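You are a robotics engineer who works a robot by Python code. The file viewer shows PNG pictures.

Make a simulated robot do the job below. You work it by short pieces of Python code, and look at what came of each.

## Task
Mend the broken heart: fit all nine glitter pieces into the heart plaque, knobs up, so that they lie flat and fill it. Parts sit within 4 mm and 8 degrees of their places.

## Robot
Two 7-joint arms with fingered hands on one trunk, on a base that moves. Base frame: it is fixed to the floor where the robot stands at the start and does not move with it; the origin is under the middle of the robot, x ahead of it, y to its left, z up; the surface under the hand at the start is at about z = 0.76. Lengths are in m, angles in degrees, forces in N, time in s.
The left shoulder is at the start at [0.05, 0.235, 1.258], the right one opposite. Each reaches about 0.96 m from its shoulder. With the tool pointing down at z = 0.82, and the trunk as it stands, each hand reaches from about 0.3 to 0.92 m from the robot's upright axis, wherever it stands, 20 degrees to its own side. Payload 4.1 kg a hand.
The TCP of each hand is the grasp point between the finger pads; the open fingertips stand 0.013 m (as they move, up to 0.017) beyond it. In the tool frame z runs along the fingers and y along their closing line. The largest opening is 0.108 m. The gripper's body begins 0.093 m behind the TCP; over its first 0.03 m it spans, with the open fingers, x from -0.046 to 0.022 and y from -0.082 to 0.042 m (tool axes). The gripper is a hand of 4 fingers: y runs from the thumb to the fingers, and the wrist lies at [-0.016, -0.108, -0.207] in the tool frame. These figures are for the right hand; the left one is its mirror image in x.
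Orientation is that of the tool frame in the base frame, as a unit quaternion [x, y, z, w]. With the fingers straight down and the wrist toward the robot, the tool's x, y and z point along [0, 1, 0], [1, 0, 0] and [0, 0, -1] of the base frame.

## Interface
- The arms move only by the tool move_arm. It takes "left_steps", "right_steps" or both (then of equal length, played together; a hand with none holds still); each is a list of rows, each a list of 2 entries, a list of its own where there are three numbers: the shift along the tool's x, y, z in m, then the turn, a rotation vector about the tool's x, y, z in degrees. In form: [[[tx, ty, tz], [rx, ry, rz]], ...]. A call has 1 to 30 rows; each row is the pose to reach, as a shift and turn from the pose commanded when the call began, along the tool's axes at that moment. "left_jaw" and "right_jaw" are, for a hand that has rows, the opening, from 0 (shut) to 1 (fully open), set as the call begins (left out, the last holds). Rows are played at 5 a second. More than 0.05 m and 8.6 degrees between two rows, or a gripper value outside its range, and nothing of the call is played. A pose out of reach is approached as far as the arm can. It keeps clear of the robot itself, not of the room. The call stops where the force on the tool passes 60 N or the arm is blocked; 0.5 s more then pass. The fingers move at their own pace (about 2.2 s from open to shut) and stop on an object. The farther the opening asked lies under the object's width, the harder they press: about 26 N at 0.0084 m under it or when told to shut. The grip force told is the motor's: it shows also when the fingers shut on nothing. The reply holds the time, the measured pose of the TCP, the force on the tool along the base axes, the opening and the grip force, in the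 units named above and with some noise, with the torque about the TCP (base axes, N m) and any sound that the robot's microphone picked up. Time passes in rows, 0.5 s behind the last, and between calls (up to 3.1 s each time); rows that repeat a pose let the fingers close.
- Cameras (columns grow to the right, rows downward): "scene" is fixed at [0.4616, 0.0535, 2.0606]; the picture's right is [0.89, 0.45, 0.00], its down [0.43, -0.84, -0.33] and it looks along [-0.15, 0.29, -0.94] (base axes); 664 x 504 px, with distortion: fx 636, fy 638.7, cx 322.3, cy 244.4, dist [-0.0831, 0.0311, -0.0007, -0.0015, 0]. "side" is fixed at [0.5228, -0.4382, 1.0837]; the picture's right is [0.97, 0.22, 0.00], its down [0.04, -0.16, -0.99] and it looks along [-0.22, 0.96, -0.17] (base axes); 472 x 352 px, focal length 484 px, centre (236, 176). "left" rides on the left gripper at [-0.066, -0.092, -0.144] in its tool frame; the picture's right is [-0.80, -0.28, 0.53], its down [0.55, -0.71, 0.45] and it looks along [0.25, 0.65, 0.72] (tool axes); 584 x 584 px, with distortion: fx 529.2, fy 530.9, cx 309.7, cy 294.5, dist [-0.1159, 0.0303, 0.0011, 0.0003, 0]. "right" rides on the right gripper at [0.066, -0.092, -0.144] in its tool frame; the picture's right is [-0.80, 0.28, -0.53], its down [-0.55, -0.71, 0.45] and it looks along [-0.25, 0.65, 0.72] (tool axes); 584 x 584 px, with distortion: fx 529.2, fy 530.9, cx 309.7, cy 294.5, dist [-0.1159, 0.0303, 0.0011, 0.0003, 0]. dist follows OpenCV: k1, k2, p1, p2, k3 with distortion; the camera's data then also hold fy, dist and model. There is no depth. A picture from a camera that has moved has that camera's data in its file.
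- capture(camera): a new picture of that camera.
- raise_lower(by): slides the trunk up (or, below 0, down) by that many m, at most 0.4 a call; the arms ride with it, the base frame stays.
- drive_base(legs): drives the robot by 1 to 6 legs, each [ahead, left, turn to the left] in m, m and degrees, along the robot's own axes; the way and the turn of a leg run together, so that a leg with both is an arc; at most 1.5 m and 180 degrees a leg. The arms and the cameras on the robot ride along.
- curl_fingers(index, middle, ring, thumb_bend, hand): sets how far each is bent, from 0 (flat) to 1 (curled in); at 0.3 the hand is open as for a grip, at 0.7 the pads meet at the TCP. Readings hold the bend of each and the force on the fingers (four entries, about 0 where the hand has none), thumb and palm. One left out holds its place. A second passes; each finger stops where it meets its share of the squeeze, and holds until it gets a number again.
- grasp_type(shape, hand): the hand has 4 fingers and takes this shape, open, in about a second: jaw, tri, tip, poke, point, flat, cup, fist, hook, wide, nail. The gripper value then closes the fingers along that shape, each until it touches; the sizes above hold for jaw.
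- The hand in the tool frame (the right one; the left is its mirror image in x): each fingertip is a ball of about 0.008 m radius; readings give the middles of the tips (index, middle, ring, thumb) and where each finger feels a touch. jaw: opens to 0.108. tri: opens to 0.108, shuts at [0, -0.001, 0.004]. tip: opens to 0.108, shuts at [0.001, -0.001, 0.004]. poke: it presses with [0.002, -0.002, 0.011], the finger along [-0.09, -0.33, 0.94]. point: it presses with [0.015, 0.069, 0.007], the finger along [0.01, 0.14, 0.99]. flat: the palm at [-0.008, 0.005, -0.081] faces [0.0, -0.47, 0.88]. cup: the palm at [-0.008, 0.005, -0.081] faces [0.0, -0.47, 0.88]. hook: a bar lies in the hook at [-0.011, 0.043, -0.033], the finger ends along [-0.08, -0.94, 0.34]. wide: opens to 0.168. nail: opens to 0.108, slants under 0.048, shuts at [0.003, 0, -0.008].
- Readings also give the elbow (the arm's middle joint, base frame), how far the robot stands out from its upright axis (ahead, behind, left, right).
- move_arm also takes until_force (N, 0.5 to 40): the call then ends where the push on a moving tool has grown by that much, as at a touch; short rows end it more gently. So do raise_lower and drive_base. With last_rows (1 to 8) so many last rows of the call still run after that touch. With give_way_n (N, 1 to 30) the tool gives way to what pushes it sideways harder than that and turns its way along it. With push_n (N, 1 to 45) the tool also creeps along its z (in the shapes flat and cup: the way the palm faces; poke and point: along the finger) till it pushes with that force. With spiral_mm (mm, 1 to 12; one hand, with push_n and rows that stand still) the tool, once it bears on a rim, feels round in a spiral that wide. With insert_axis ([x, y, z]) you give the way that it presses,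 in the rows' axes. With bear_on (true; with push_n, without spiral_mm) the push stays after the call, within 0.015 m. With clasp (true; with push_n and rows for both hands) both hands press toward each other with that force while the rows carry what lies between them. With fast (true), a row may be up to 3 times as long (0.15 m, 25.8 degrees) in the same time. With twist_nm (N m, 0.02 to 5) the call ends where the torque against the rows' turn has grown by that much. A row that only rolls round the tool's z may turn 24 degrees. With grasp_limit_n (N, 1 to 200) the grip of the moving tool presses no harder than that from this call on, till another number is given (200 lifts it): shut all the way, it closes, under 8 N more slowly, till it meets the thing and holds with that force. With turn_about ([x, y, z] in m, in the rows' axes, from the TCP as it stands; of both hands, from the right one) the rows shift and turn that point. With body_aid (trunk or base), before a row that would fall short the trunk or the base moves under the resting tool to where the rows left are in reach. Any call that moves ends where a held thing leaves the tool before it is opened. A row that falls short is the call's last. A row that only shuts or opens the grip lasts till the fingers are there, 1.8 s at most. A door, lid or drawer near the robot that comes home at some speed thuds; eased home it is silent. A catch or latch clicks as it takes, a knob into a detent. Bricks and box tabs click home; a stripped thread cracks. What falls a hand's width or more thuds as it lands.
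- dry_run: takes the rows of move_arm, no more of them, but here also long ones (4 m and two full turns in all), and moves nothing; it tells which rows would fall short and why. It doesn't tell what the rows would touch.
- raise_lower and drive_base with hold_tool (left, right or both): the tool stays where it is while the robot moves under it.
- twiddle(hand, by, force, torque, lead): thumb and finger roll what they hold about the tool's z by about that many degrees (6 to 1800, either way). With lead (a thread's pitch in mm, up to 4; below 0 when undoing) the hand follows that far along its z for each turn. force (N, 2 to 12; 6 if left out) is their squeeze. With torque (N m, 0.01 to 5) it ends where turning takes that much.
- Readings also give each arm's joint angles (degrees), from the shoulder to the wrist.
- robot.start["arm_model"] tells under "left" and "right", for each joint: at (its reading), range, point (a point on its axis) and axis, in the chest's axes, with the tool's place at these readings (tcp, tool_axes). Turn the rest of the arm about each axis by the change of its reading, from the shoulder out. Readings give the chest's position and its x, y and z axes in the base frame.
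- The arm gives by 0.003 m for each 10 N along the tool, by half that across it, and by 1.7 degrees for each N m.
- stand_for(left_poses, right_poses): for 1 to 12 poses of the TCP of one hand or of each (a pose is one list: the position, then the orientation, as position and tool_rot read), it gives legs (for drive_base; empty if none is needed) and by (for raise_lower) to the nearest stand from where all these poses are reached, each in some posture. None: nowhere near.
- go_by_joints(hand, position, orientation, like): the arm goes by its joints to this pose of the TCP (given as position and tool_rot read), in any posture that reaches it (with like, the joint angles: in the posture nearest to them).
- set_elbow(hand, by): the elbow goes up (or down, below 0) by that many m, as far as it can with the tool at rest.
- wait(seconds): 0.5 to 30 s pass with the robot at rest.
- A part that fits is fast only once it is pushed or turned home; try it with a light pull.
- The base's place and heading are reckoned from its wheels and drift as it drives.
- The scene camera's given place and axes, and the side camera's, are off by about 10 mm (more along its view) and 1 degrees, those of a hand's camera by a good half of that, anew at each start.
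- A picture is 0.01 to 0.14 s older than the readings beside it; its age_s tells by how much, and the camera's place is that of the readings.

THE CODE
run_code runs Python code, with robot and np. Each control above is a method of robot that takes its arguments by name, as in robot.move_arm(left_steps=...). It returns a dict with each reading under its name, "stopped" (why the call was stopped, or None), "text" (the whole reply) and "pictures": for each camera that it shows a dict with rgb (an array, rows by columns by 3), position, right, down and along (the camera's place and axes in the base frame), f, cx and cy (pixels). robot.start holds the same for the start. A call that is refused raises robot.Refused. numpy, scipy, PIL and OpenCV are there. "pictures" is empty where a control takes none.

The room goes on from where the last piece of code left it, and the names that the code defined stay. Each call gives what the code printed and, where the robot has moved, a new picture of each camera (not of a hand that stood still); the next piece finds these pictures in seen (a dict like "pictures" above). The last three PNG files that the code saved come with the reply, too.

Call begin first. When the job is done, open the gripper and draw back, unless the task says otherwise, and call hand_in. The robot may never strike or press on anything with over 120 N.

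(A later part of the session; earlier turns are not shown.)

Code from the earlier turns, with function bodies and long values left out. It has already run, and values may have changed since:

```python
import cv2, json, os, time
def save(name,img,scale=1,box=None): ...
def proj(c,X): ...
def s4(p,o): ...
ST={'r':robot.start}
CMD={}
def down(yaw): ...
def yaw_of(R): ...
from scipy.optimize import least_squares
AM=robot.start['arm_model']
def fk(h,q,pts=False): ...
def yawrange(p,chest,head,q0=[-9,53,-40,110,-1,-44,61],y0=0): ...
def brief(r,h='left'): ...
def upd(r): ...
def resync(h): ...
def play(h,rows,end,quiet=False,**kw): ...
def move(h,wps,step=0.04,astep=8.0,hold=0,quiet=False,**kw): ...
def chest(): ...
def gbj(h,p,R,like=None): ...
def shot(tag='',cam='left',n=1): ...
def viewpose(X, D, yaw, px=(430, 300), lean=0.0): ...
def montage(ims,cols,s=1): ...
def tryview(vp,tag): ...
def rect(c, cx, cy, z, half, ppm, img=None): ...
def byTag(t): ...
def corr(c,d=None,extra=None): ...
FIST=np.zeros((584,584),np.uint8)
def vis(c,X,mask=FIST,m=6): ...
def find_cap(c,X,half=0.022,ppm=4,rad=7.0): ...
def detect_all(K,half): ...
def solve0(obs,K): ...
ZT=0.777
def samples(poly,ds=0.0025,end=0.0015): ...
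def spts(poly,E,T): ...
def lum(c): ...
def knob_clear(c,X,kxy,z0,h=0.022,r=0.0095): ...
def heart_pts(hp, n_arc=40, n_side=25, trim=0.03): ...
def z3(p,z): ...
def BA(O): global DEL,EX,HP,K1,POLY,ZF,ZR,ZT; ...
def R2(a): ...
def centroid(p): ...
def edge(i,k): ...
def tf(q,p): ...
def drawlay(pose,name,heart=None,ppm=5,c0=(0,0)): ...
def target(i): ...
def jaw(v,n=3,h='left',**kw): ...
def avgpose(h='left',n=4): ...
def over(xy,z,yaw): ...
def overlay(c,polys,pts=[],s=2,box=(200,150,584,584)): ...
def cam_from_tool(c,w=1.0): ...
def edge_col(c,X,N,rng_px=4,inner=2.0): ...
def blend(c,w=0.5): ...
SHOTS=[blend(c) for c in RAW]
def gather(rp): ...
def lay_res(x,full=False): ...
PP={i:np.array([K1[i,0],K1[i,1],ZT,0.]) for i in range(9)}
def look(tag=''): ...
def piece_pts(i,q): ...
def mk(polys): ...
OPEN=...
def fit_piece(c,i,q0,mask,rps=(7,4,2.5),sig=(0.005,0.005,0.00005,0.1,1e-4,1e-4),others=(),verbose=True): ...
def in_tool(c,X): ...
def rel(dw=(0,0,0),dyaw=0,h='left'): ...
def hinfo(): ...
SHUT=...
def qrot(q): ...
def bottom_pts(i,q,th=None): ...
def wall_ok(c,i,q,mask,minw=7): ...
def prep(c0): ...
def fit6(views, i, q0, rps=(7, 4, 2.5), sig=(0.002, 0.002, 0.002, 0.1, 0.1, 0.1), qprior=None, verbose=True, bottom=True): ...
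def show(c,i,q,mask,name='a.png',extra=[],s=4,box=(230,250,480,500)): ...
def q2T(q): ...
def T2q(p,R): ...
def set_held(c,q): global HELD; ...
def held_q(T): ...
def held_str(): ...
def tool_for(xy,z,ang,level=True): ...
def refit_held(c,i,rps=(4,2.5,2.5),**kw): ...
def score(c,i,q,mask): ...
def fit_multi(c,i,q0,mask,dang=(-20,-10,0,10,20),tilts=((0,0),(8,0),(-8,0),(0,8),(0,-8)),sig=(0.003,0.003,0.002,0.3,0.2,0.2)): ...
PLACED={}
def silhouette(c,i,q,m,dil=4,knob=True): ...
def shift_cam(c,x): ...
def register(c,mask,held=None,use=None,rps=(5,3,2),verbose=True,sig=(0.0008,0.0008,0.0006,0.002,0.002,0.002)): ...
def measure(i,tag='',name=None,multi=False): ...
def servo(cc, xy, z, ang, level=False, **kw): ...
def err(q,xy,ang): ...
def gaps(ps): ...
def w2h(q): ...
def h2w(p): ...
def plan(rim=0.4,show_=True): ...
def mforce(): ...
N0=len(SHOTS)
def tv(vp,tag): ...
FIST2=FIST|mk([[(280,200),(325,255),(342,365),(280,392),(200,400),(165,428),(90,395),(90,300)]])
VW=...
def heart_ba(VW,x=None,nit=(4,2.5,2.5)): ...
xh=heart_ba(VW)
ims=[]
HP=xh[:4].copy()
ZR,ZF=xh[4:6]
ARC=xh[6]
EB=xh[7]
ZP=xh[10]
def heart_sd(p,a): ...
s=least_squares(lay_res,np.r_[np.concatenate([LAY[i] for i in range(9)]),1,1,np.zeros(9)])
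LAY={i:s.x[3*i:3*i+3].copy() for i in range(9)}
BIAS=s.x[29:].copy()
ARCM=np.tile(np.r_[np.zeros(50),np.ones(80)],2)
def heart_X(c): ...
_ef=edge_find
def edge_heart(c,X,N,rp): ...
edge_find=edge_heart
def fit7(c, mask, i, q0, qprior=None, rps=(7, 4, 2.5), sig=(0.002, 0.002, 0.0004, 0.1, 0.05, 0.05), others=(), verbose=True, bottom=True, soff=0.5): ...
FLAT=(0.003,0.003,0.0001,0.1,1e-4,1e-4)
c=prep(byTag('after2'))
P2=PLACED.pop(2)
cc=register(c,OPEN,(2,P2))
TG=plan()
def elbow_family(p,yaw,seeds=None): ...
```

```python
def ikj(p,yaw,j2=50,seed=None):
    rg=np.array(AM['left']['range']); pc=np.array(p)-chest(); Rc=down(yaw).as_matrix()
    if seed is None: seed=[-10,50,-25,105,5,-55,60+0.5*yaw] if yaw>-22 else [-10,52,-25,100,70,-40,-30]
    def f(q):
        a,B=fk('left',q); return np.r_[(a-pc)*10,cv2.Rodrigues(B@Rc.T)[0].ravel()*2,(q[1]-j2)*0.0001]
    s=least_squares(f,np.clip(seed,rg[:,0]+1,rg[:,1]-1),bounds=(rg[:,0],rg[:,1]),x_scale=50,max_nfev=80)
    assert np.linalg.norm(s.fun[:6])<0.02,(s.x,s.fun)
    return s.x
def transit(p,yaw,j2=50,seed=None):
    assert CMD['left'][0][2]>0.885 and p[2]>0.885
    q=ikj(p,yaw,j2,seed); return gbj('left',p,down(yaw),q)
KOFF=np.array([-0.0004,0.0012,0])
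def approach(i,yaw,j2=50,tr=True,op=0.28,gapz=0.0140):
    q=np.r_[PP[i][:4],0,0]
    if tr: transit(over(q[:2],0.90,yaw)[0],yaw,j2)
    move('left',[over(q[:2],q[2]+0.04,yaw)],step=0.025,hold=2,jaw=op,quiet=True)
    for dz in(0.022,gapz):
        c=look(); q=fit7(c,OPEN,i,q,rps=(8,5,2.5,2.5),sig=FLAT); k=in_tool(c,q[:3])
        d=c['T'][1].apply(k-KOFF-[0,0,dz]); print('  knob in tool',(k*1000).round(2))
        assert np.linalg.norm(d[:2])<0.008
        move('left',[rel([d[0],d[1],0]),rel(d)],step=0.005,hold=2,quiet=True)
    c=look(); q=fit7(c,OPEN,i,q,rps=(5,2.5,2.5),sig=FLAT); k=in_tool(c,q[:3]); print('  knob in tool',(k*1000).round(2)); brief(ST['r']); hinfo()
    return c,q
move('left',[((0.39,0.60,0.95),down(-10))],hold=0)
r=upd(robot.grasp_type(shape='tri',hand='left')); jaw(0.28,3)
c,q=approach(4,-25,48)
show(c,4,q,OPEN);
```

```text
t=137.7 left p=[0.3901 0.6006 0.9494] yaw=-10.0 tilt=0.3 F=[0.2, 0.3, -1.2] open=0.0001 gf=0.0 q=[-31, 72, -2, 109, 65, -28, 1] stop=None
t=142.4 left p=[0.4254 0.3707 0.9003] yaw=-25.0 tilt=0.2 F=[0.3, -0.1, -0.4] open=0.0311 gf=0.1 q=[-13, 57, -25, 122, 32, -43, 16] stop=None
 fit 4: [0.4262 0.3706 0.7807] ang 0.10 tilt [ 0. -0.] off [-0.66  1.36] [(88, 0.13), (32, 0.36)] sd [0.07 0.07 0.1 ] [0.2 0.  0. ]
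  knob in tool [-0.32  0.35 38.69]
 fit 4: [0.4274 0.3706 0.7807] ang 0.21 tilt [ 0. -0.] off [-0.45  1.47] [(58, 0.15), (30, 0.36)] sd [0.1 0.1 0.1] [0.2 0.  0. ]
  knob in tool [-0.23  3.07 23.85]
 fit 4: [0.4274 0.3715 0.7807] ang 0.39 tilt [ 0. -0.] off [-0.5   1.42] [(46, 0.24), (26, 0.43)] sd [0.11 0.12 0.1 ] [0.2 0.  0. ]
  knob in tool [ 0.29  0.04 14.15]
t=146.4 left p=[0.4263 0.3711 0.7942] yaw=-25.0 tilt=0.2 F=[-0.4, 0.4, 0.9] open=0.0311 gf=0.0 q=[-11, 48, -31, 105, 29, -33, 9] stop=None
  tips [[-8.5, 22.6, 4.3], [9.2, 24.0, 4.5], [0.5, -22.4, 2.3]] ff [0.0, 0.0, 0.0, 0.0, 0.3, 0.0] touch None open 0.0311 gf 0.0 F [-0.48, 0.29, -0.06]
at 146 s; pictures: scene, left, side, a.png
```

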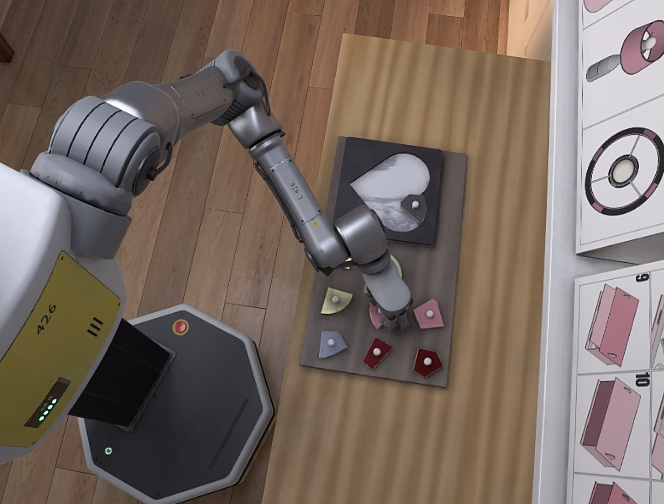

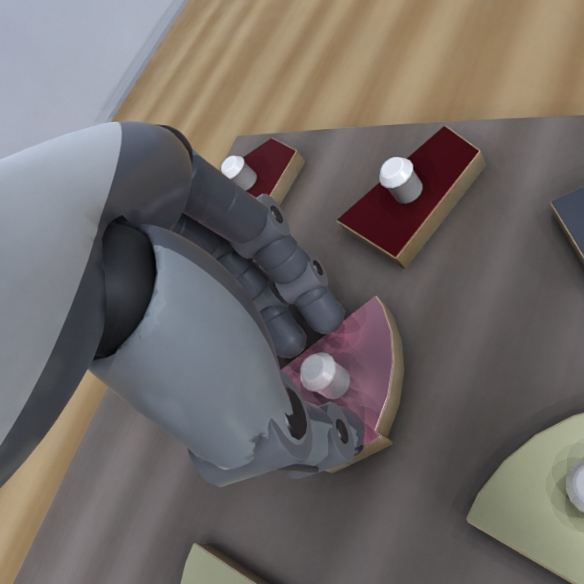

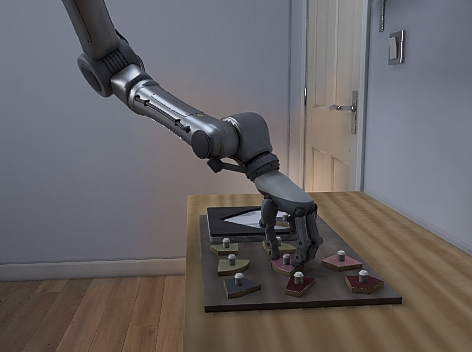

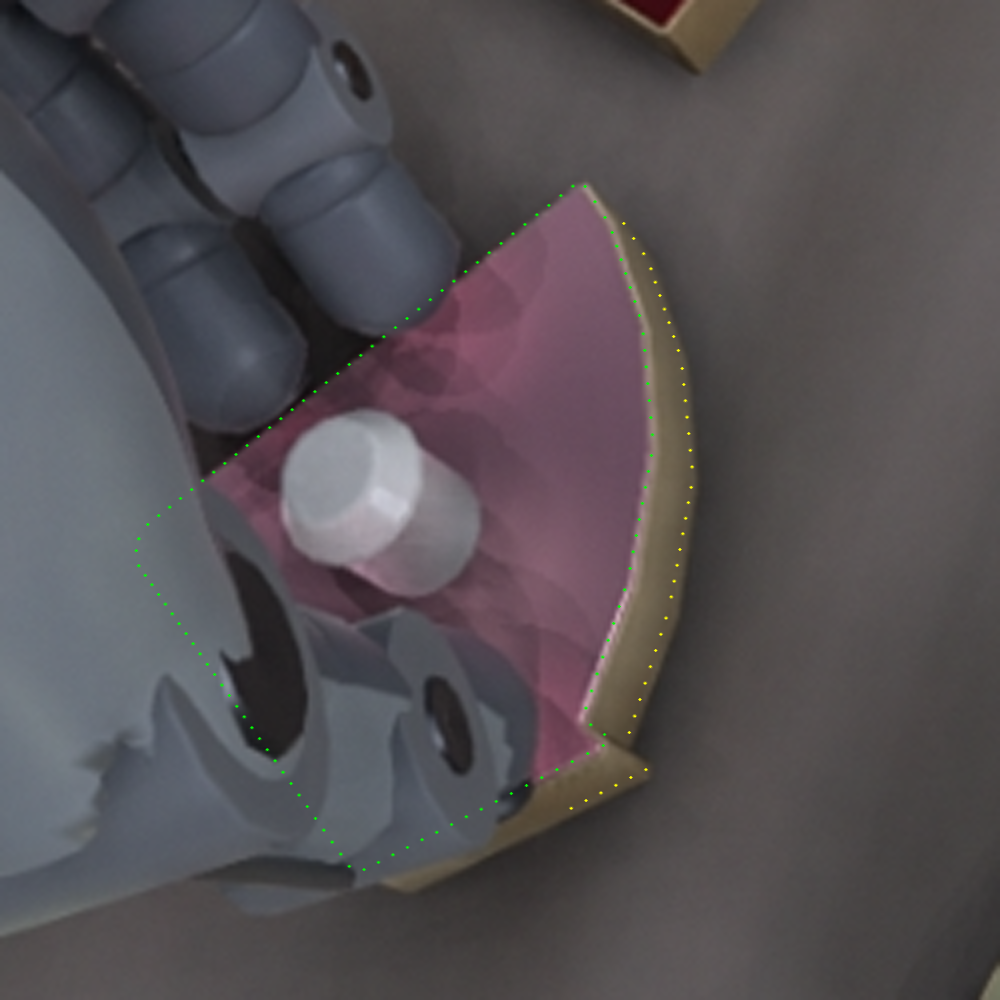

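```python
ZH=0.0127
def refit_held(c,i,rps=(4,2.5,2.5),**kw):
    q=held_q(c['T']); qp=q.copy(); k=HELD[0].copy(); k[2]=ZH; qp[:3]=c['T'][0]+c['T'][1].apply(k)
    qp[4:]=0.5*qp[4:]
    q=fit7(c,SHUT,i,q,qprior=qp,rps=rps,sig=(0.002,0.002,0.0004,0.2,0.04,0.04),**kw); set_held(c,q); print('  ',held_str()); return q
set_held(c,q)
r=jaw(0.035,10,grasp_limit_n=15); hinfo()
c=look(); q=refit_held(c,4,rps=(8,5,2.5,2.5))
move('left',[rel([0,0,0.012])],step=0.004,quiet=True)
for k in range(5):
    upd(robot.wait(seconds=1.5)); hinfo(); c=look(); q=refit_held(c,4,rps=(6,4,2.5))
show(c,4,q,SHUT);
```

```text
tips [[-10.1, 8.6, 4.4], [10.2, 5.0, 2.2], [0.3, -11.5, 1.9]] ff [7.1, 2.6, 0.1, 0.1, 8.0, 0.0] touch [[-0.0053, 0.0063, 0.0043], [0.0052, 0.003, 0.0004], None, [-0.0023, -0.009, 0.003]] open 0.0074 gf 10.2 F [0.08, 0.03, 0.49]
 fit 4: [0.427  0.3698 0.7821] ang -4.52 tilt [ 0.3 -0.3] off [-0.62  1.03] [(70, 0.19), (40, 0.29)] sd [0.27 0.06 0.37] [0.4 0.5 0.7]
   held [-1.37  0.29 12.79] ang 20.51 tilt [ 0.4 -0.1]
  tips [[-9.8, 8.6, 3.7], [10.8, 5.0, 4.5], [0.1, -14.5, 3.4]] ff [2.9, 1.7, 0.0, 0.0, 2.6, 0.1] touch [[-0.006, 0.0043, 0.0029], [0.0055, 0.0026, 0.0043], None, [-0.0014, -0.01, 0.0031]] open 0.0049 gf 2.1 F [0.1, -0.02, 0.09]
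 fit 4: [0.4253 0.3695 0.7932] ang -7.49 tilt [ 3.4 -1.2] off [-0.86  1.51] [(70, 0.21), (37, 0.39)] sd [0.27 0.07 0.37] [0.3 0.5 0.7]
   held [-1.11 -0.97 12.75] ang 17.59 tilt [3.6 0.4]
  tips [[-9.8, 8.6, 3.7], [10.4, 5.6, 5.1], [0.0, -15.2, 3.6]] ff [2.0, 1.4, 0.0, 0.1, 1.4, 0.0] touch [[-0.0061, 0.0044, 0.0034], [0.0038, 0.0033, 0.0038], None, [-0.0008, -0.0108, 0.0034]] open 0.0031 gf 1.2 F [0.15, -0.06, -0.1]
 fit 4: [0.4247 0.3692 0.7931] ang -6.79 tilt [-0.7 -0.2] off [-0.7  0.9] [(70, 0.22), (40, 0.41)] sd [0.27 0.07 0.37] [0.3 0.4 0.7]
   held [-1.53 -1.44 12.82] ang 18.30 tilt [-0.6 -0.5]
  tips [[-10.2, 8.3, 5.4], [9.6, 6.4, 5.0], [0.4, -14.8, 2.5]] ff [1.4, 0.9, 0.0, 0.0, 1.1, 0.0] touch [[-0.0068, 0.0051, 0.0047], [0.0057, 0.0031, 0.0047], None, [-0.001, -0.0104, 0.0044]] open 0.0032 gf 0.5 F [0.22, 0.07, -0.24]
 fit 4: [0.4249 0.3692 0.7931] ang -6.69 tilt [0.4 0.2] off [-0.76  0.84] [(70, 0.29), (40, 0.47)] sd [0.27 0.07 0.37] [0.3 0.5 0.7]
   held [-1.54 -1.27 12.83] ang 18.39 tilt [0.2 0.4]
  tips [[-10.2, 8.3, 5.4], [9.6, 6.4, 5.0], [0.4, -14.8, 2.5]] ff [1.5, 1.0, 0.1, 0.0, 1.0, 0.1] touch [[-0.0062, 0.0046, 0.0047], [0.0051, 0.0023, 0.0042], None, [-0.0011, -0.0104, 0.0039]] open 0.0032 gf 0.6 F [0.13, 0.21, -0.18]
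 fit 4: [0.4252 0.3691 0.7931] ang -6.63 tilt [ 1.5 -1. ] off [-1.    1.41] [(70, 0.26), (40, 0.36)] sd [0.27 0.07 0.37] [0.3 0.5 0.7]
   held [-1.52 -0.95 12.78] ang 18.45 tilt [ 1.7 -0.2]
  tips [[-10.2, 8.3, 5.4], [9.6, 6.4, 5.0], [0.4, -14.8, 2.5]] ff [1.4, 0.8, 0.1, 0.1, 1.1, 0.0] touch [[-0.0056, 0.0048, 0.0038], [0.0054, 0.0036, 0.0049], None, [-0.0008, -0.01, 0.0033]] open 0.0032 gf 0.5 F [0.22, -0.08, -0.1]
 fit 4: [0.4252 0.3691 0.7931] ang -6.83 tilt [ 1.3 -1.2] off [-1.02  1.33] [(70, 0.26), (38, 0.29)] sd [0.27 0.07 0.37] [0.3 0.5 0.7]
   held [-1.49 -0.96 12.8 ] ang 18.26 tilt [ 1.6 -0.5]
at 159 s; pictures: scene, left, side, a.png
```

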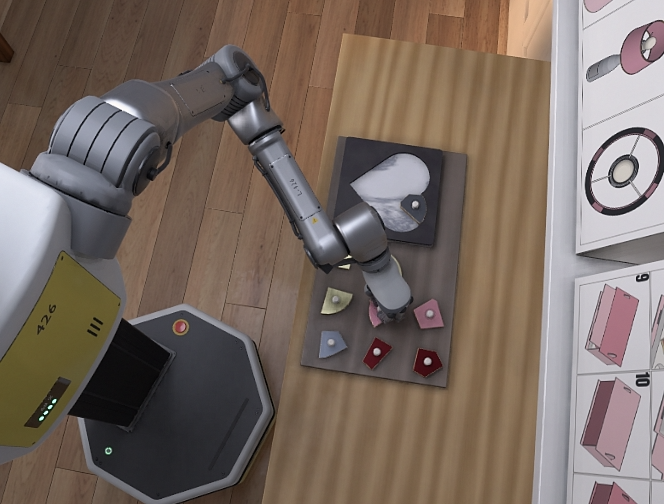

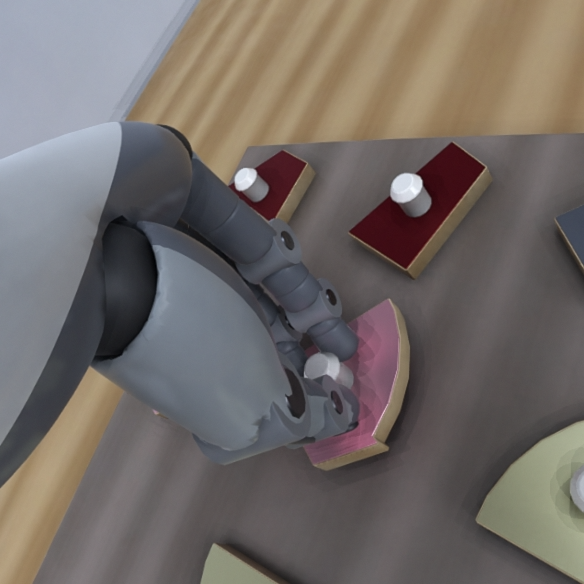

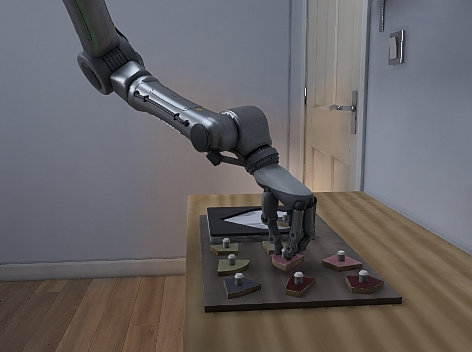

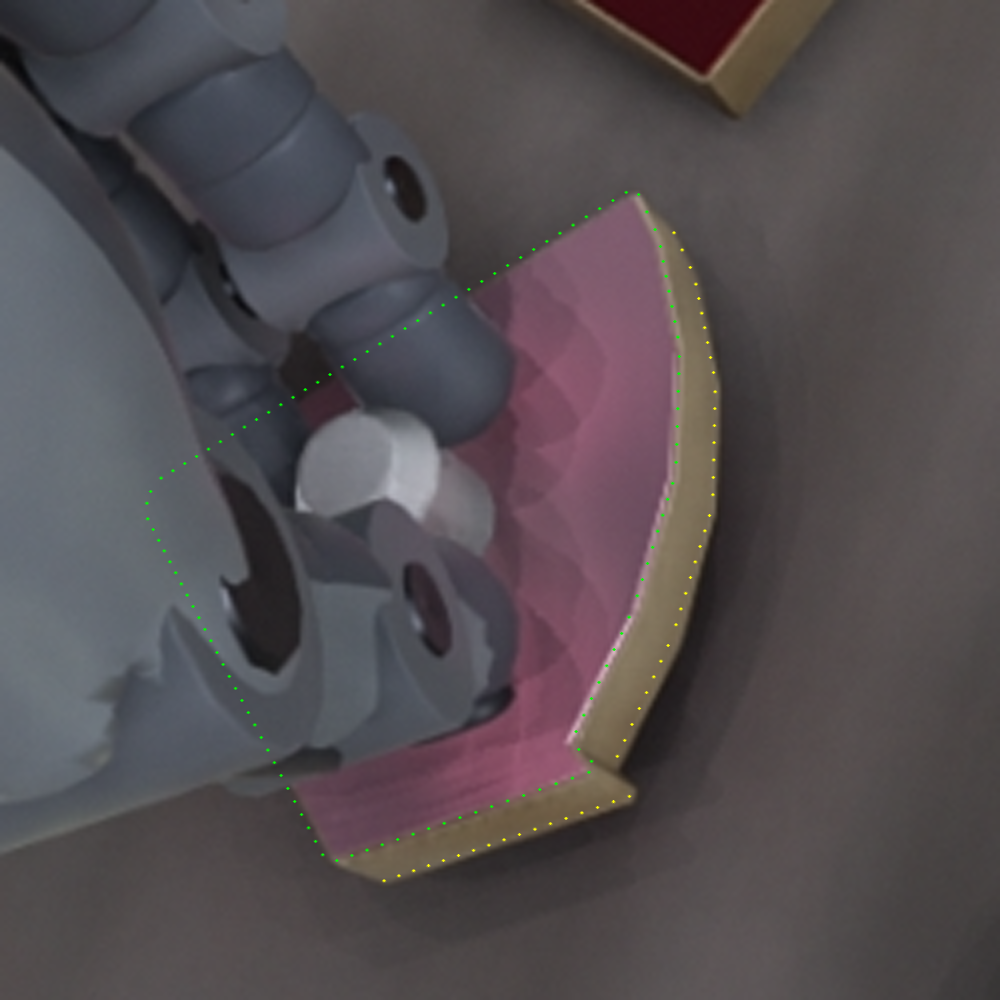

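```python
r=jaw(0.015,8); hinfo()
for k in range(3):
    upd(robot.wait(seconds=1.5)); hinfo(); c=look(); q=refit_held(c,4,rps=(8,5,2.5))
```

```text
tips [[-10.6, 7.9, 4.0], [9.5, 0.8, 3.1], [-1.4, -10.3, 1.1]] ff [12.3, 6.8, 0.0, 0.0, 15.8, 0.1] touch [[-0.009, 0.0061, 0.004], [0.0068, 0.0015, 0.0034], None, [-0.0021, -0.0074, 0.0033]] open 0.0015 gf 15.3 F [-0.06, 0.19, -0.05]
  tips [[-8.5, 9.8, 5.5], [10.1, 1.8, 3.0], [-1.2, -10.0, 1.9]] ff [16.9, 14.7, 0.0, 0.0, 14.7, 0.0] touch [[-0.0065, 0.0063, 0.0052], [0.0066, 0.0021, 0.0059], None, [-0.0021, -0.0069, 0.0022]] open 0.0019 gf 14.9 F [-0.09, -0.02, -0.08]
 fit 4: [0.4268 0.3686 0.7932] ang -7.05 tilt [5.1 0.5] off [-0.55  0.93] [(71, 0.19), (40, 0.39)] sd [0.27 0.06 0.37] [0.3 0.4 0.7]
   held [-1.25  0.73 12.74] ang 18.04 tilt [4.3 2.6]
  tips [[-10.5, 8.8, 4.5], [10.1, 1.8, 3.0], [-1.1, -11.1, 2.1]] ff [15.4, 8.7, 0.0, 0.1, 10.0, 0.1] touch [[-0.0063, 0.0069, 0.005], [0.0054, 0.0019, 0.0028], None, [-0.002, -0.0075, 0.0026]] open 0.0019 gf 10.7 F [-0.11, 0.05, -0.19]
 fit 4: [0.4273 0.369  0.7932] ang -5.69 tilt [ 5.4 -0.6] off [-0.51  0.97] [(70, 0.18), (40, 0.4)] sd [0.27 0.07 0.37] [0.3 0.4 0.7]
   held [-0.68  1.   12.74] ang 19.39 tilt [5.1 1.8]
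  tips [[-12.9, 7.7, 3.8], [8.2, 2.4, 3.1], [-0.6, -11.2, 2.5]] ff [16.0, 6.2, 0.1, 0.0, 12.9, 0.1] touch [[-0.0087, 0.0069, 0.0048], [0.0056, 0.003, 0.0029], None, [-0.0029, -0.0081, 0.0027]] open 0.0025 gf 14.7 F [0.04, 0.09, -0.17]
 fit 4: [0.4269 0.368  0.7932] ang -10.97 tilt [3.7 0.1] off [-0.54  1.12] [(70, 0.23), (39, 0.29)] sd [0.27 0.07 0.37] [0.3 0.5 0.7]
   held [-1.68  1.09 12.74] ang 14.12 tilt [3.2 1.7]
at 166 s; pictures: scene, side
```

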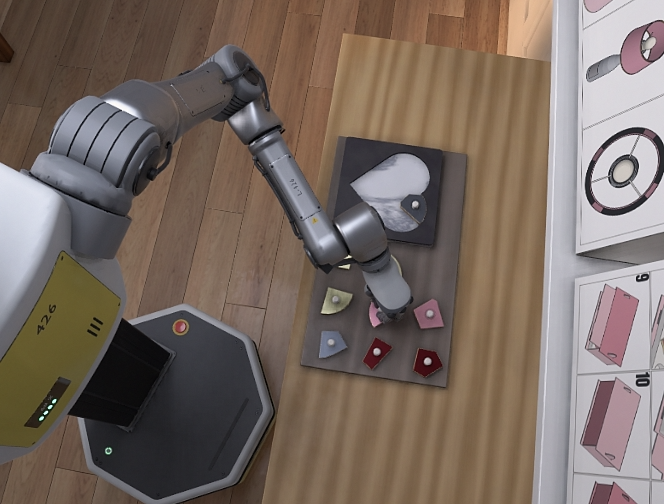

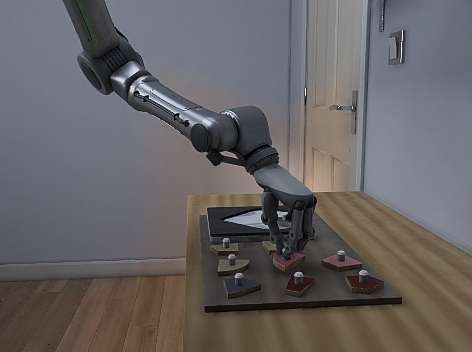

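```python
move('left',[rel([0,0,-0.008])],step=0.003,quiet=True)
for v,lim in[(0.0,3),(0.028,6)]:
    r=jaw(v,8,grasp_limit_n=lim); print('mode',v,lim); hinfo()
    for k in range(5):
        upd(robot.wait(seconds=1.5)); r=ST['r']; print('   ',r['left_opening'],r['left_gripper_force'],r['left_finger forces']); c=look(); q=refit_held(c,4,rps=(8,5,2.5),verbose=False)
```

```text
mode 0.0 3
  tips [[-10.4, 9.0, 5.0], [8.8, 2.0, 2.8], [-0.3, -11.5, 3.1]] ff [11.3, 9.0, 0.0, 0.0, 2.8, 0.0] touch [[-0.0067, 0.0073, 0.006], [0.0051, 0.0024, 0.0054], None, [-0.0019, -0.0087, 0.0032]] open 0.0018 gf 3.1 F [-0.04, 0.06, -0.14]
    0.0019 2.8 [8.6, 6.8, 0.1, 0.0, 3.7, 0.0]
   held [-1.66  0.12 12.86] ang 17.73 tilt [2.5 0.3]
    0.0018 3.1 [8.4, 6.7, 0.0, 0.0, 4.1, 0.0]
   held [-1.69  0.11 12.86] ang 17.64 tilt [2.2 0.3]
    0.0018 2.9 [8.5, 6.6, 0.1, 0.0, 3.8, 0.0]
   held [-1.77  0.35 12.73] ang 18.56 tilt [3.8 1. ]
    0.0008 2.7 [8.4, 6.5, 0.1, 0.0, 4.4, 0.0]
   held [-1.79  0.3  12.74] ang 18.57 tilt [3.5 1. ]
    0.0012 3.3 [8.3, 6.3, 0.1, 0.0, 4.0, 0.1]
   held [-1.8   0.39 12.73] ang 18.99 tilt [3.8 1.2]
mode 0.028 6
  tips [[-9.9, 9.5, 4.9], [9.3, 4.2, 3.1], [0.3, -12.5, 3.5]] ff [1.8, 0.6, 0.1, 0.1, 1.5, 0.0] touch [[-0.0072, 0.0082, 0.0049], [0.0045, 0.0029, 0.003], None, [-0.002, -0.0096, 0.0045]] open 0.0043 gf 0.1 F [0.16, -0.09, -0.15]
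    0.0025 0.0 [1.6, 1.1, 0.0, 0.1, 2.1, 0.0]
   held [-1.82 -0.22 12.7 ] ang 18.99 tilt [5.8 1.5]
    0.0032 0.0 [2.3, 1.2, 0.0, 0.1, 2.6, 0.0]
   held [-1.64 -0.27 12.66] ang 20.41 tilt [6. 1.]
    0.004 0.0 [2.9, 0.6, 0.1, 0.0, 2.7, 0.1]
   held [-1.86 -0.27 12.81] ang 17.56 tilt [ 4.3 -0.1]
    0.0047 0.0 [2.2, 0.6, 0.1, 0.0, 2.2, 0.0]
   held [-1.84  0.2  12.64] ang 18.49 tilt [ 4.8 -0.3]
    0.0025 0.0 [2.4, 2.0, 0.1, 0.1, 2.6, 0.0]
   held [-2.23 -0.71 12.88] ang 16.90 tilt [ 3.5 -0.2]
at 187 s; pictures: scene, left, side
```

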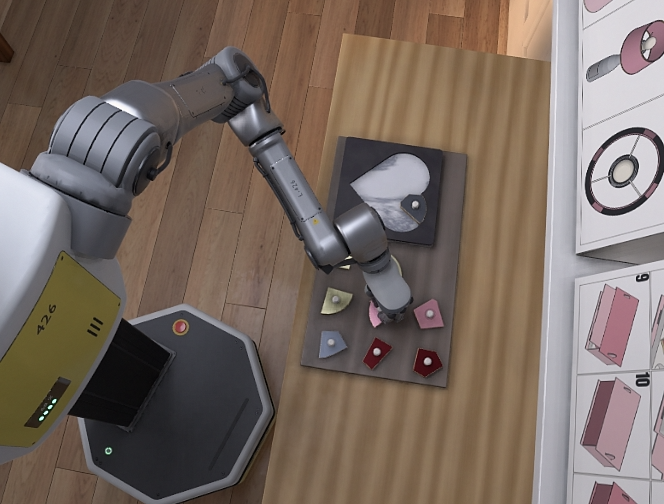

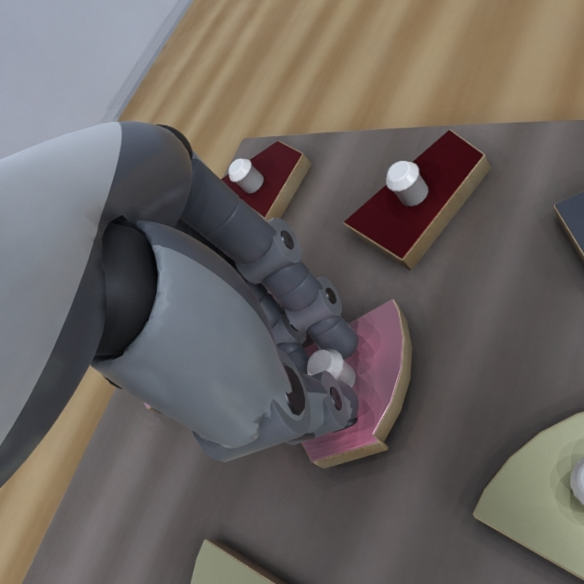

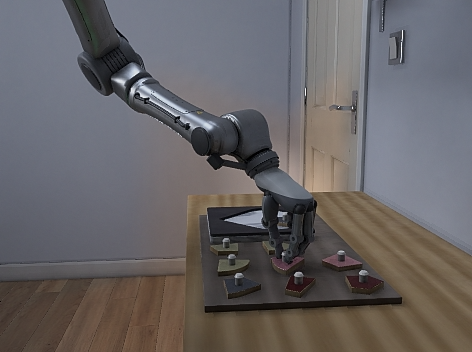

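```python
move('left',[rel([0,0,-0.003])],step=0.002,quiet=True,hold=1)
jaw(0.25,5); move('left',[rel([0,0,0.022])],step=0.008,quiet=True,hold=1)
c=look(); q=fit7(c,OPEN,4,np.r_[q[:2],ZT,q[3],0,0],rps=(10,6,2.5,2.5),sig=FLAT); PP[4]=q[:4].copy()
def grip(i,c,q,lim=3):
    set_held(c,q); r=jaw(0.0,14,grasp_limit_n=lim); hinfo()
    c=look(); q=refit_held(c,i,rps=(10,6,2.5,2.5))
    move('left',[rel([0,0,0.012])],step=0.004,quiet=True,hold=3); hinfo()
    c=look(); q=refit_held(c,i,rps=(8,5,2.5,2.5)); return c,q
c,q=approach(4,-25,tr=False); c,q=grip(4,c,q); show(c,4,q,SHUT);
```

```text
fit 4: [0.4281 0.3699 0.7807] ang -5.42 tilt [-0. -0.] off [-0.12  1.5 ] [(89, 0.12), (19, 0.54)] sd [0.07 0.09 0.1 ] [0.2 0.  0. ]
 fit 4: [0.4268 0.3698 0.7807] ang -5.52 tilt [-0. -0.] off [-0.39  1.4 ] [(89, 0.16), (17, 0.51)] sd [0.07 0.08 0.1 ] [0.2 0.  0. ]
  knob in tool [-0.34  0.78 40.43]
 fit 4: [0.4276 0.3695 0.7807] ang -5.56 tilt [-0. -0.] off [0.09 1.6 ] [(62, 0.12), (23, 0.49)] sd [0.09 0.12 0.1 ] [0.2 0.  0. ]
  knob in tool [-0.78  1.99 22.96]
 fit 4: [0.4261 0.3688 0.7807] ang -5.17 tilt [-0. -0.] off [-0.73  1.24] [(48, 0.3), (27, 0.38)] sd [0.11 0.13 0.1 ] [0.2 0.  0. ]
  knob in tool [-1.29 -0.74 13.04]
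t=193.1 left p=[0.4281 0.37   0.7933] yaw=-25.0 tilt=0.2 F=[-0.7, 0.4, 3.0] open=0.0302 gf=0.0 q=[-10, 48, -31, 105, 29, -33, 10] stop=None
  tips [[-8.8, 23.3, 5.1], [9.6, 23.1, 3.7], [0.4, -24.4, 3.3]] ff [0.0, 0.4, 0.1, 0.0, 2.0, 0.1] touch [None, [0.0078, 0.0204, 0.0128], None, [-0.0022, -0.0268, 0.0137]] open 0.0302 gf 0.0 F [-0.26, 0.12, 1.94]
  tips [[-9.3, 17.3, 4.8], [10.3, 5.4, 2.7], [-0.2, -18.7, 2.0]] ff [2.2, 0.1, 0.1, 0.0, 2.6, 0.0] touch [[-0.0139, 0.0171, 0.0134], None, None, [-0.0014, -0.0142, 0.0044]] open 0.0145 gf 3.2 F [0.29, -0.22, 1.43]
 fit 4: [0.4242 0.369  0.7803] ang -2.88 tilt [8.1 1.8] off [-0.7  -0.83] [(60, 0.24), (17, 0.74)] sd [0.27 0.09 0.38] [0.4 0.6 0.8]
   held [-1.97 -2.5  13.04] ang 22.19 tilt [6.4 5.1]
t=197.5 left p=[0.4266 0.3703 0.8027] yaw=-25.0 tilt=0.2 F=[-0.9, -0.7, 0.4] open=0.0029 gf=0.9 q=[-11, 49, -30, 106, 29, -34, 10] stop=stopped in row 5 (left hand): the held thing left the tool; the commanded pose is now the measured one
  tips [[-9.4, 10.5, 4.5], [9.7, 4.6, 3.8], [-0.3, -14.0, 3.8]] ff [0.7, 0.0, 0.0, 0.0, 1.0, 0.0] touch [[-0.0066, 0.0052, 0.0081], None, None, [-0.0013, -0.0061, 0.0077]] open 0.0029 gf 0.9 F [-0.9, -0.7, 0.4]
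 fit 4: [0.4237 0.3703 0.7906] ang -5.98 tilt [1.5 1.5] off [-0.19  0.06] [(19, 0.35), (20, 1.22)] sd [0.36 0.29 0.4 ] [0.8 1.8 1.4]
   held [-1.61 -1.91 12.7 ] ang 19.03 tilt [0.6 1.9]
at 197 s; pictures: scene, left, side, a.png
```

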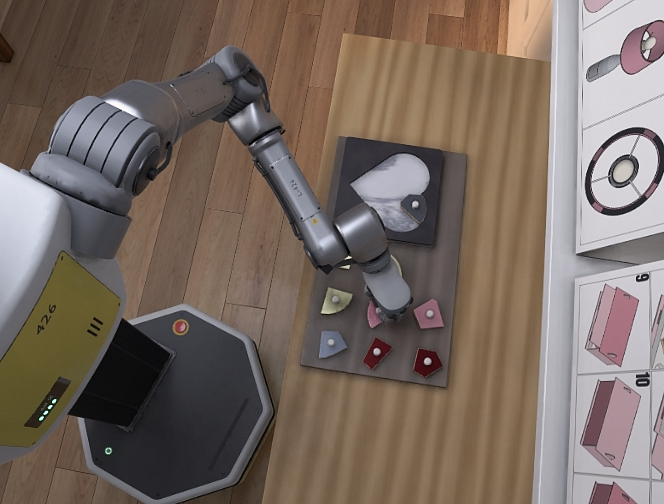

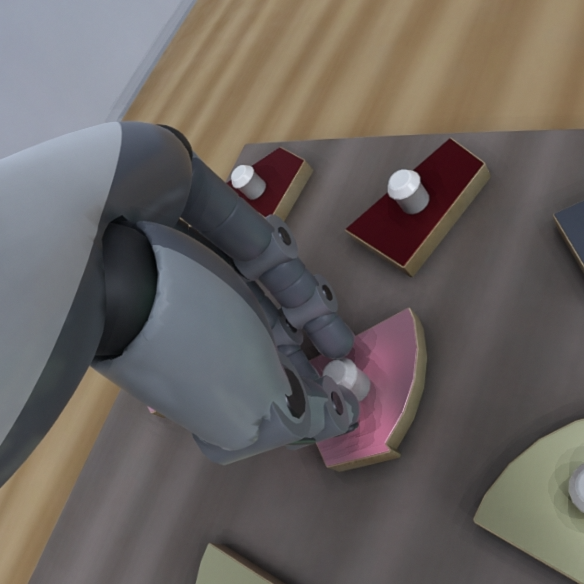

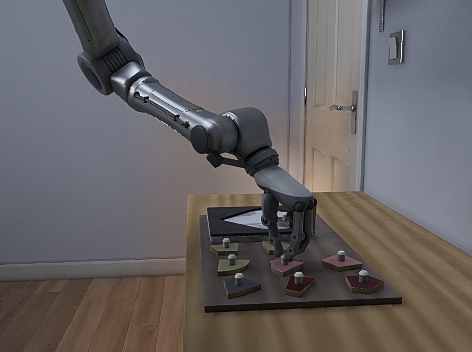

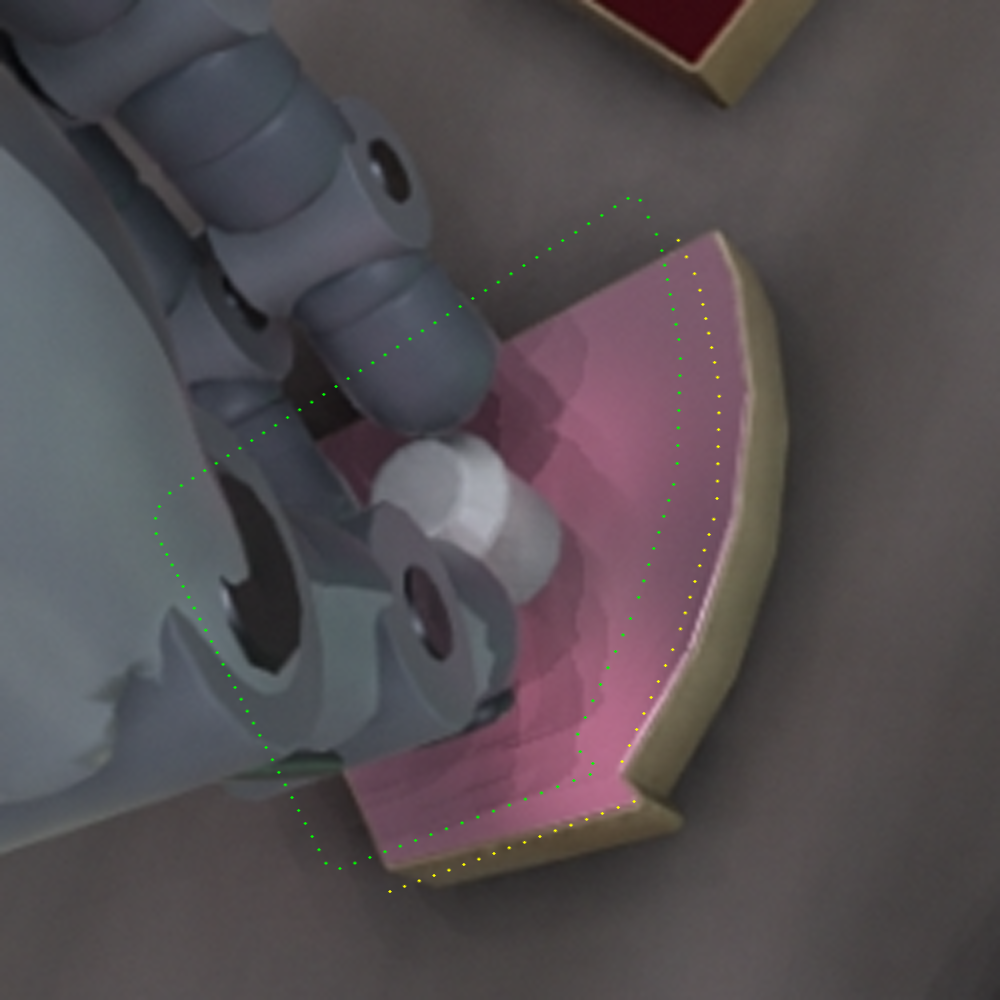

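```python
jaw(0.28,5); move('left',[rel([0,0,0.018])],step=0.008,quiet=True,hold=1)
c=look(); q=fit7(c,OPEN,4,np.r_[PP[4],0,0],rps=(12,8,5,2.5,2.5),sig=FLAT); PP[4]=q[:4].copy()
def approach(i,yaw,j2=50,tr=True,op=0.26,gapz=0.0152):
    q=np.r_[PP[i][:4],0,0]
    if tr: transit(over(q[:2],0.90,yaw)[0],yaw,j2)
    move('left',[over(q[:2],q[2]+0.04,yaw)],step=0.025,hold=2,jaw=op,quiet=True)
    oth=[o for k,o in PLACED.items() if k!=i]
    for it,dz in enumerate((0.022,gapz+0.0007,gapz,gapz,gapz)):
        c=look(); q=fit7(c,OPEN,i,q,rps=(8,5,2.5,2.5),sig=FLAT,others=oth,verbose=it==0); k=in_tool(c,q[:3])
        d=c['T'][1].apply(k-KOFF-[0,0,dz]); print('  knob in tool',(k*1000).round(2))
        touch=max(ST['r']['left_finger forces'])>0.45
        if it>=2 and np.linalg.norm(d[:2])<0.001 and abs(d[2])<0.0009 and not touch: break
        if it==4: break
        assert np.linalg.norm(d[:2])<0.008
        if it>=2: d*=0.7
        if touch: d[2]=max(d[2],0.001)
        move('left',[rel([d[0],d[1],max(d[2],0)]),rel(d)],step=0.005,hold=2,quiet=True)
    brief(ST['r']); hinfo()
    return c,q
def grip(i,c,q,lim=3):
    set_held(c,q); r=jaw(0.0,8,grasp_limit_n=7); hinfo()
    r=jaw(0.0,5,grasp_limit_n=lim); hinfo()
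    c=look(); q=refit_held(c,i,rps=(10,6,2.5,2.5))
    move('left',[rel([0,0,0.012])],step=0.004,quiet=True,hold=3); hinfo()
    c=look(); q=refit_held(c,i,rps=(8,5,2.5,2.5)); return c,q
c,q=approach(4,-25,tr=False); c,q=grip(4,c,q); show(c,4,q,SHUT);
```

```text
fit 4: [0.4241 0.3681 0.7807] ang -11.40 tilt [-0. -0.] off [-0.32  1.39] [(92, 0.14), (21, 0.41)] sd [0.07 0.08 0.1 ] [0.1 0.  0. ]
 fit 4: [0.4246 0.3681 0.7807] ang -11.43 tilt [-0. -0.] off [-0.23  1.5 ] [(91, 0.14), (20, 0.39)] sd [0.08 0.09 0.1 ] [0.2 0.  0. ]
  knob in tool [-1.89  1.43 41.67]
  knob in tool [ 0.02  1.51 20.64]
  knob in tool [-0.37  0.63 16.12]
  knob in tool [-0.81  0.01 14.16]
  knob in tool [-1.26  0.53 14.63]
t=205.7 left p=[0.4239 0.3702 0.7953] yaw=-25.0 tilt=0.2 F=[0.0, -0.4, 0.4] open=0.0274 gf=0.2 q=[-11, 48, -31, 106, 28, -33, 10] stop=None
  tips [[-8.9, 21.7, 4.2], [9.9, 21.2, 3.9], [0.6, -24.1, 3.4]] ff [0.0, 0.1, 0.0, 0.0, 0.1, 0.0] touch None open 0.0274 gf 0.2 F [-0.36, -0.02, -0.19]
  tips [[-9.8, 8.0, 5.1], [9.6, 9.9, 4.2], [-1.1, -11.1, 3.1]] ff [2.8, 2.3, 0.0, 0.0, 4.5, 0.1] touch [[-0.0054, 0.0058, 0.0013], [0.0062, 0.0064, 0.0021], None, [-0.0002, -0.0064, 0.0018]] open 0.0051 gf 5.7 F [0.03, -0.02, -0.02]
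  tips [[-9.8, 8.0, 5.1], [9.6, 9.9, 4.2], [-0.6, -11.9, 4.3]] ff [2.1, 2.1, 0.1, 0.0, 2.9, 0.0] touch [[-0.0047, 0.0056, 0.0019], [0.0056, 0.0067, 0.0018], None, [0.0007, -0.0073, 0.0016]] open 0.004 gf 2.8 F [0.06, -0.07, -0.18]
 fit 4: [0.4243 0.3703 0.7825] ang -14.64 tilt [-0.9 -0.4] off [-0.89  0.89] [(70, 0.18), (30, 0.41)] sd [0.27 0.07 0.37] [0.4 0.5 0.7]
   held [ 0.92  0.54 12.81] ang 10.40 tilt [-0.8 -0.8]
  tips [[-9.8, 8.0, 5.1], [9.6, 9.9, 4.2], [-0.6, -11.9, 4.3]] ff [2.2, 2.0, 0.1, 0.0, 2.9, 0.0] touch [[-0.0044, 0.0046, 0.002], [0.0057, 0.007, 0.0019], None, [0.0, -0.0075, 0.0019]] open 0.004 gf 2.8 F [0.08, -0.07, -0.35]
 fit 4: [0.4239 0.3695 0.7951] ang -14.17 tilt [-0.6  0.1] off [-0.8   0.86] [(70, 0.22), (30, 0.4)] sd [0.28 0.07 0.37] [0.4 0.4 0.7]
   held [ 0.87  0.48 12.83] ang 10.88 tilt [-0.7 -0.1]
at 211 s; pictures: scene, left, side, a.png
```

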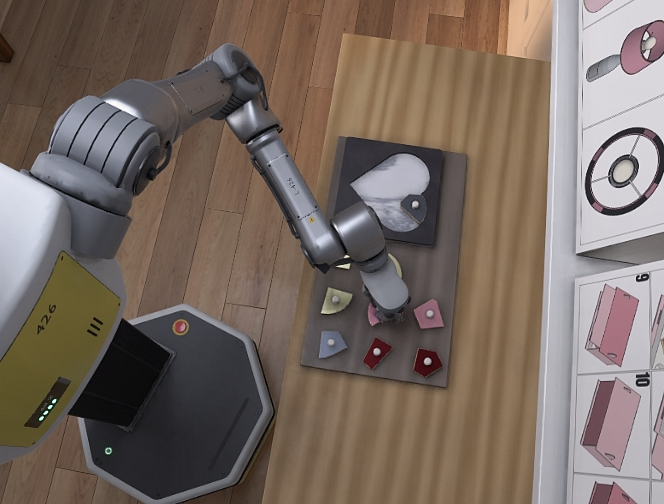

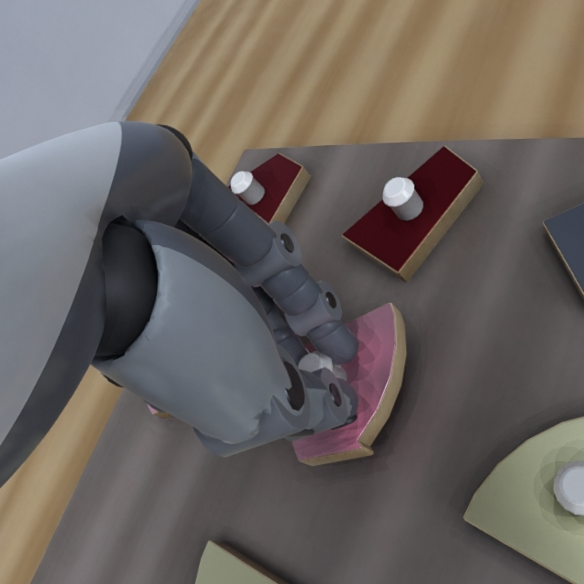

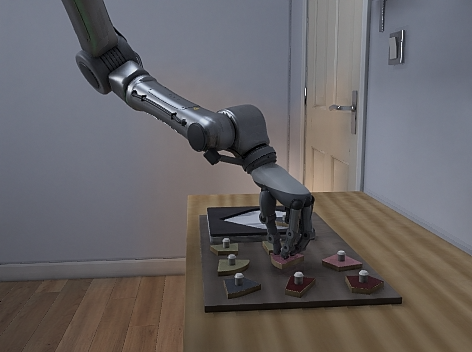

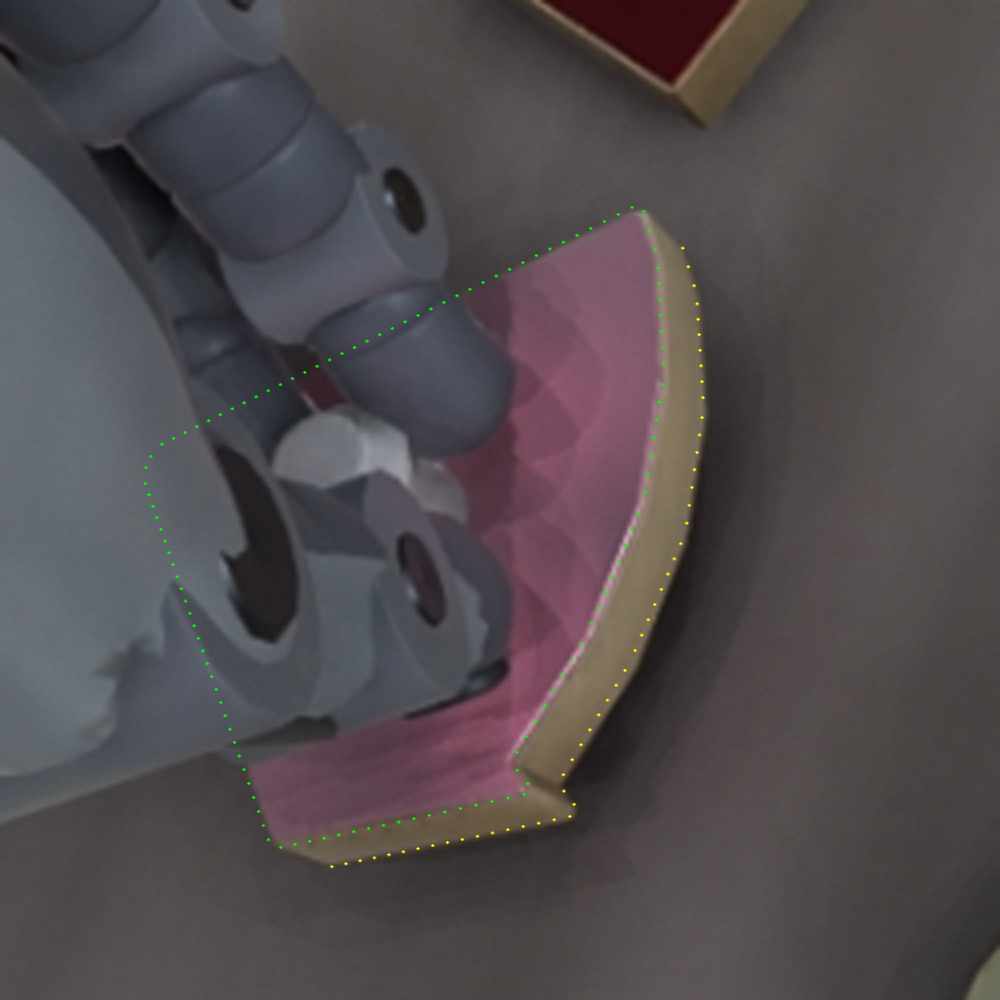

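```python
def carry(i,xy,ang,j2=48,seed=None):
    p=CMD['left'][0]; move('left',[rel([0,0,0.90-p[2]])],step=0.02,quiet=True)
    wp=tool_for(xy,0.90-ZH,ang,False); yaw=yaw_of(wp[1]); print('place yaw',round(yaw,1))
    transit(wp[0],yaw,j2,seed); hinfo()
    c=look(); q=refit_held(c,i,rps=(10,6,2.5,2.5))
    move('left',[tool_for(xy,ZP+0.022,ang,False)],step=0.02,astep=3,hold=2,quiet=True)
    return measure(i)
def measure(i,tag='',name=None,verbose=True):
    c=look(tag); q=refit_held(c,i,rps=(6,4,2.5,2.5),verbose=verbose); cc=register(c,SHUT,(i,q),verbose=verbose); q=held_q(cc['T'])
    if name: show(cc,i,q,SHUT,name,extra=[(heart_X(cc)[0],(255,0,0))]+[(piece_pts(k,o)[0],(0,255,255)) for k,o in PLACED.items()],s=2.5,box=(100,180,584,584))
    return cc,q
def gapstr(i,q):
    ps={k:w2h(o) for k,o in PLACED.items()}; ps[i]=w2h(q)
    print('  gaps',{str(k):[round(float(g.min()),1),round(float(g.max()),1)] for k,g in gaps(ps).items() if i in k})
xy,ang=TG[4]; off=R2(HP[2])@np.array([-0.002,0.002])
cc,q=carry(4,xy+off,ang); err(q,xy+off,ang)
move('left',[servo(cc,xy+off,ZP+0.0115,ang)],step=0.004,astep=2,hold=2,quiet=True)
cc,q=measure(4,name='a.png'); err(q,xy+off,ang); gapstr(4,q)
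```

```text
place yaw 129.5
t=215.2 left p=[0.3732 0.6661 0.8984] yaw=129.6 tilt=0.2 F=[0.0, -0.2, -0.8] open=0.0057 gf=3.3 q=[3, 68, -33, 95, 45, -97, 152] stop=None
  tips [[-10.2, 8.1, 3.7], [9.6, 9.9, 4.2], [-1.1, -10.7, 3.3]] ff [1.6, 2.0, 0.0, 0.0, 3.3, 0.0] touch [[-0.0047, 0.0063, 0.0024], [0.0055, 0.0074, 0.0027], None, [-0.0007, -0.0065, 0.0019]] open 0.0057 gf 3.3 F [0.0, -0.2, -0.8]
 fit 4: [0.3708 0.6679 0.8867] ang 141.76 tilt [-1.1  3.1] off [-1.01  0.67] [(64, 0.3), (39, 0.33)] sd [0.27 0.11 0.38] [0.5 0.7 0.9]
   held [ 0.39  1.28 12.9 ] ang 12.34 tilt [ 3.1 -1.2]
 fit 4: [0.3698 0.6667 0.8173] ang 139.11 tilt [0.5 0.5] off [-1.31  0.79] [(68, 0.21), (30, 0.23)] sd [0.26 0.12 0.37] [0.4 0.5 0.7]
   held [ 0.33  1.17 12.96] ang 11.06 tilt [ 0.1 -0.7]
 reg [-0.57  0.26  0.09] [-0.07 -0.    0.02] n [83, 66] med 0.17 sd [0.13 0.1  0.27]
  err [-1.86  1.42] mm -1.29 deg  ztop 0.8174 tilt [0.4 0.5]
 fit 4: [0.3724 0.6643 0.8073] ang 139.24 tilt [ 1.3 -0.1] off [-1.31  0.65] [(69, 0.27), (29, 0.39)] sd [0.27 0.11 0.37] [0.5 0.6 0.7]
   held [ 0.33  1.17 12.95] ang 10.19 tilt [-1. -1.]
 reg [-0.6   0.77 -0.18] [-0.02 -0.01  0.04] n [64, 71] med 0.12 sd [0.15 0.08 0.23]
  err [ 0.79 -0.46] mm -1.13 deg  ztop 0.8071 tilt [ 1.2 -0.1]
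  gaps {'(4, 2)': [2.4, 2.7], "(4, 'H')": [1.0, 110.5]}
at 218 s; pictures: scene, left, side, a.png
```

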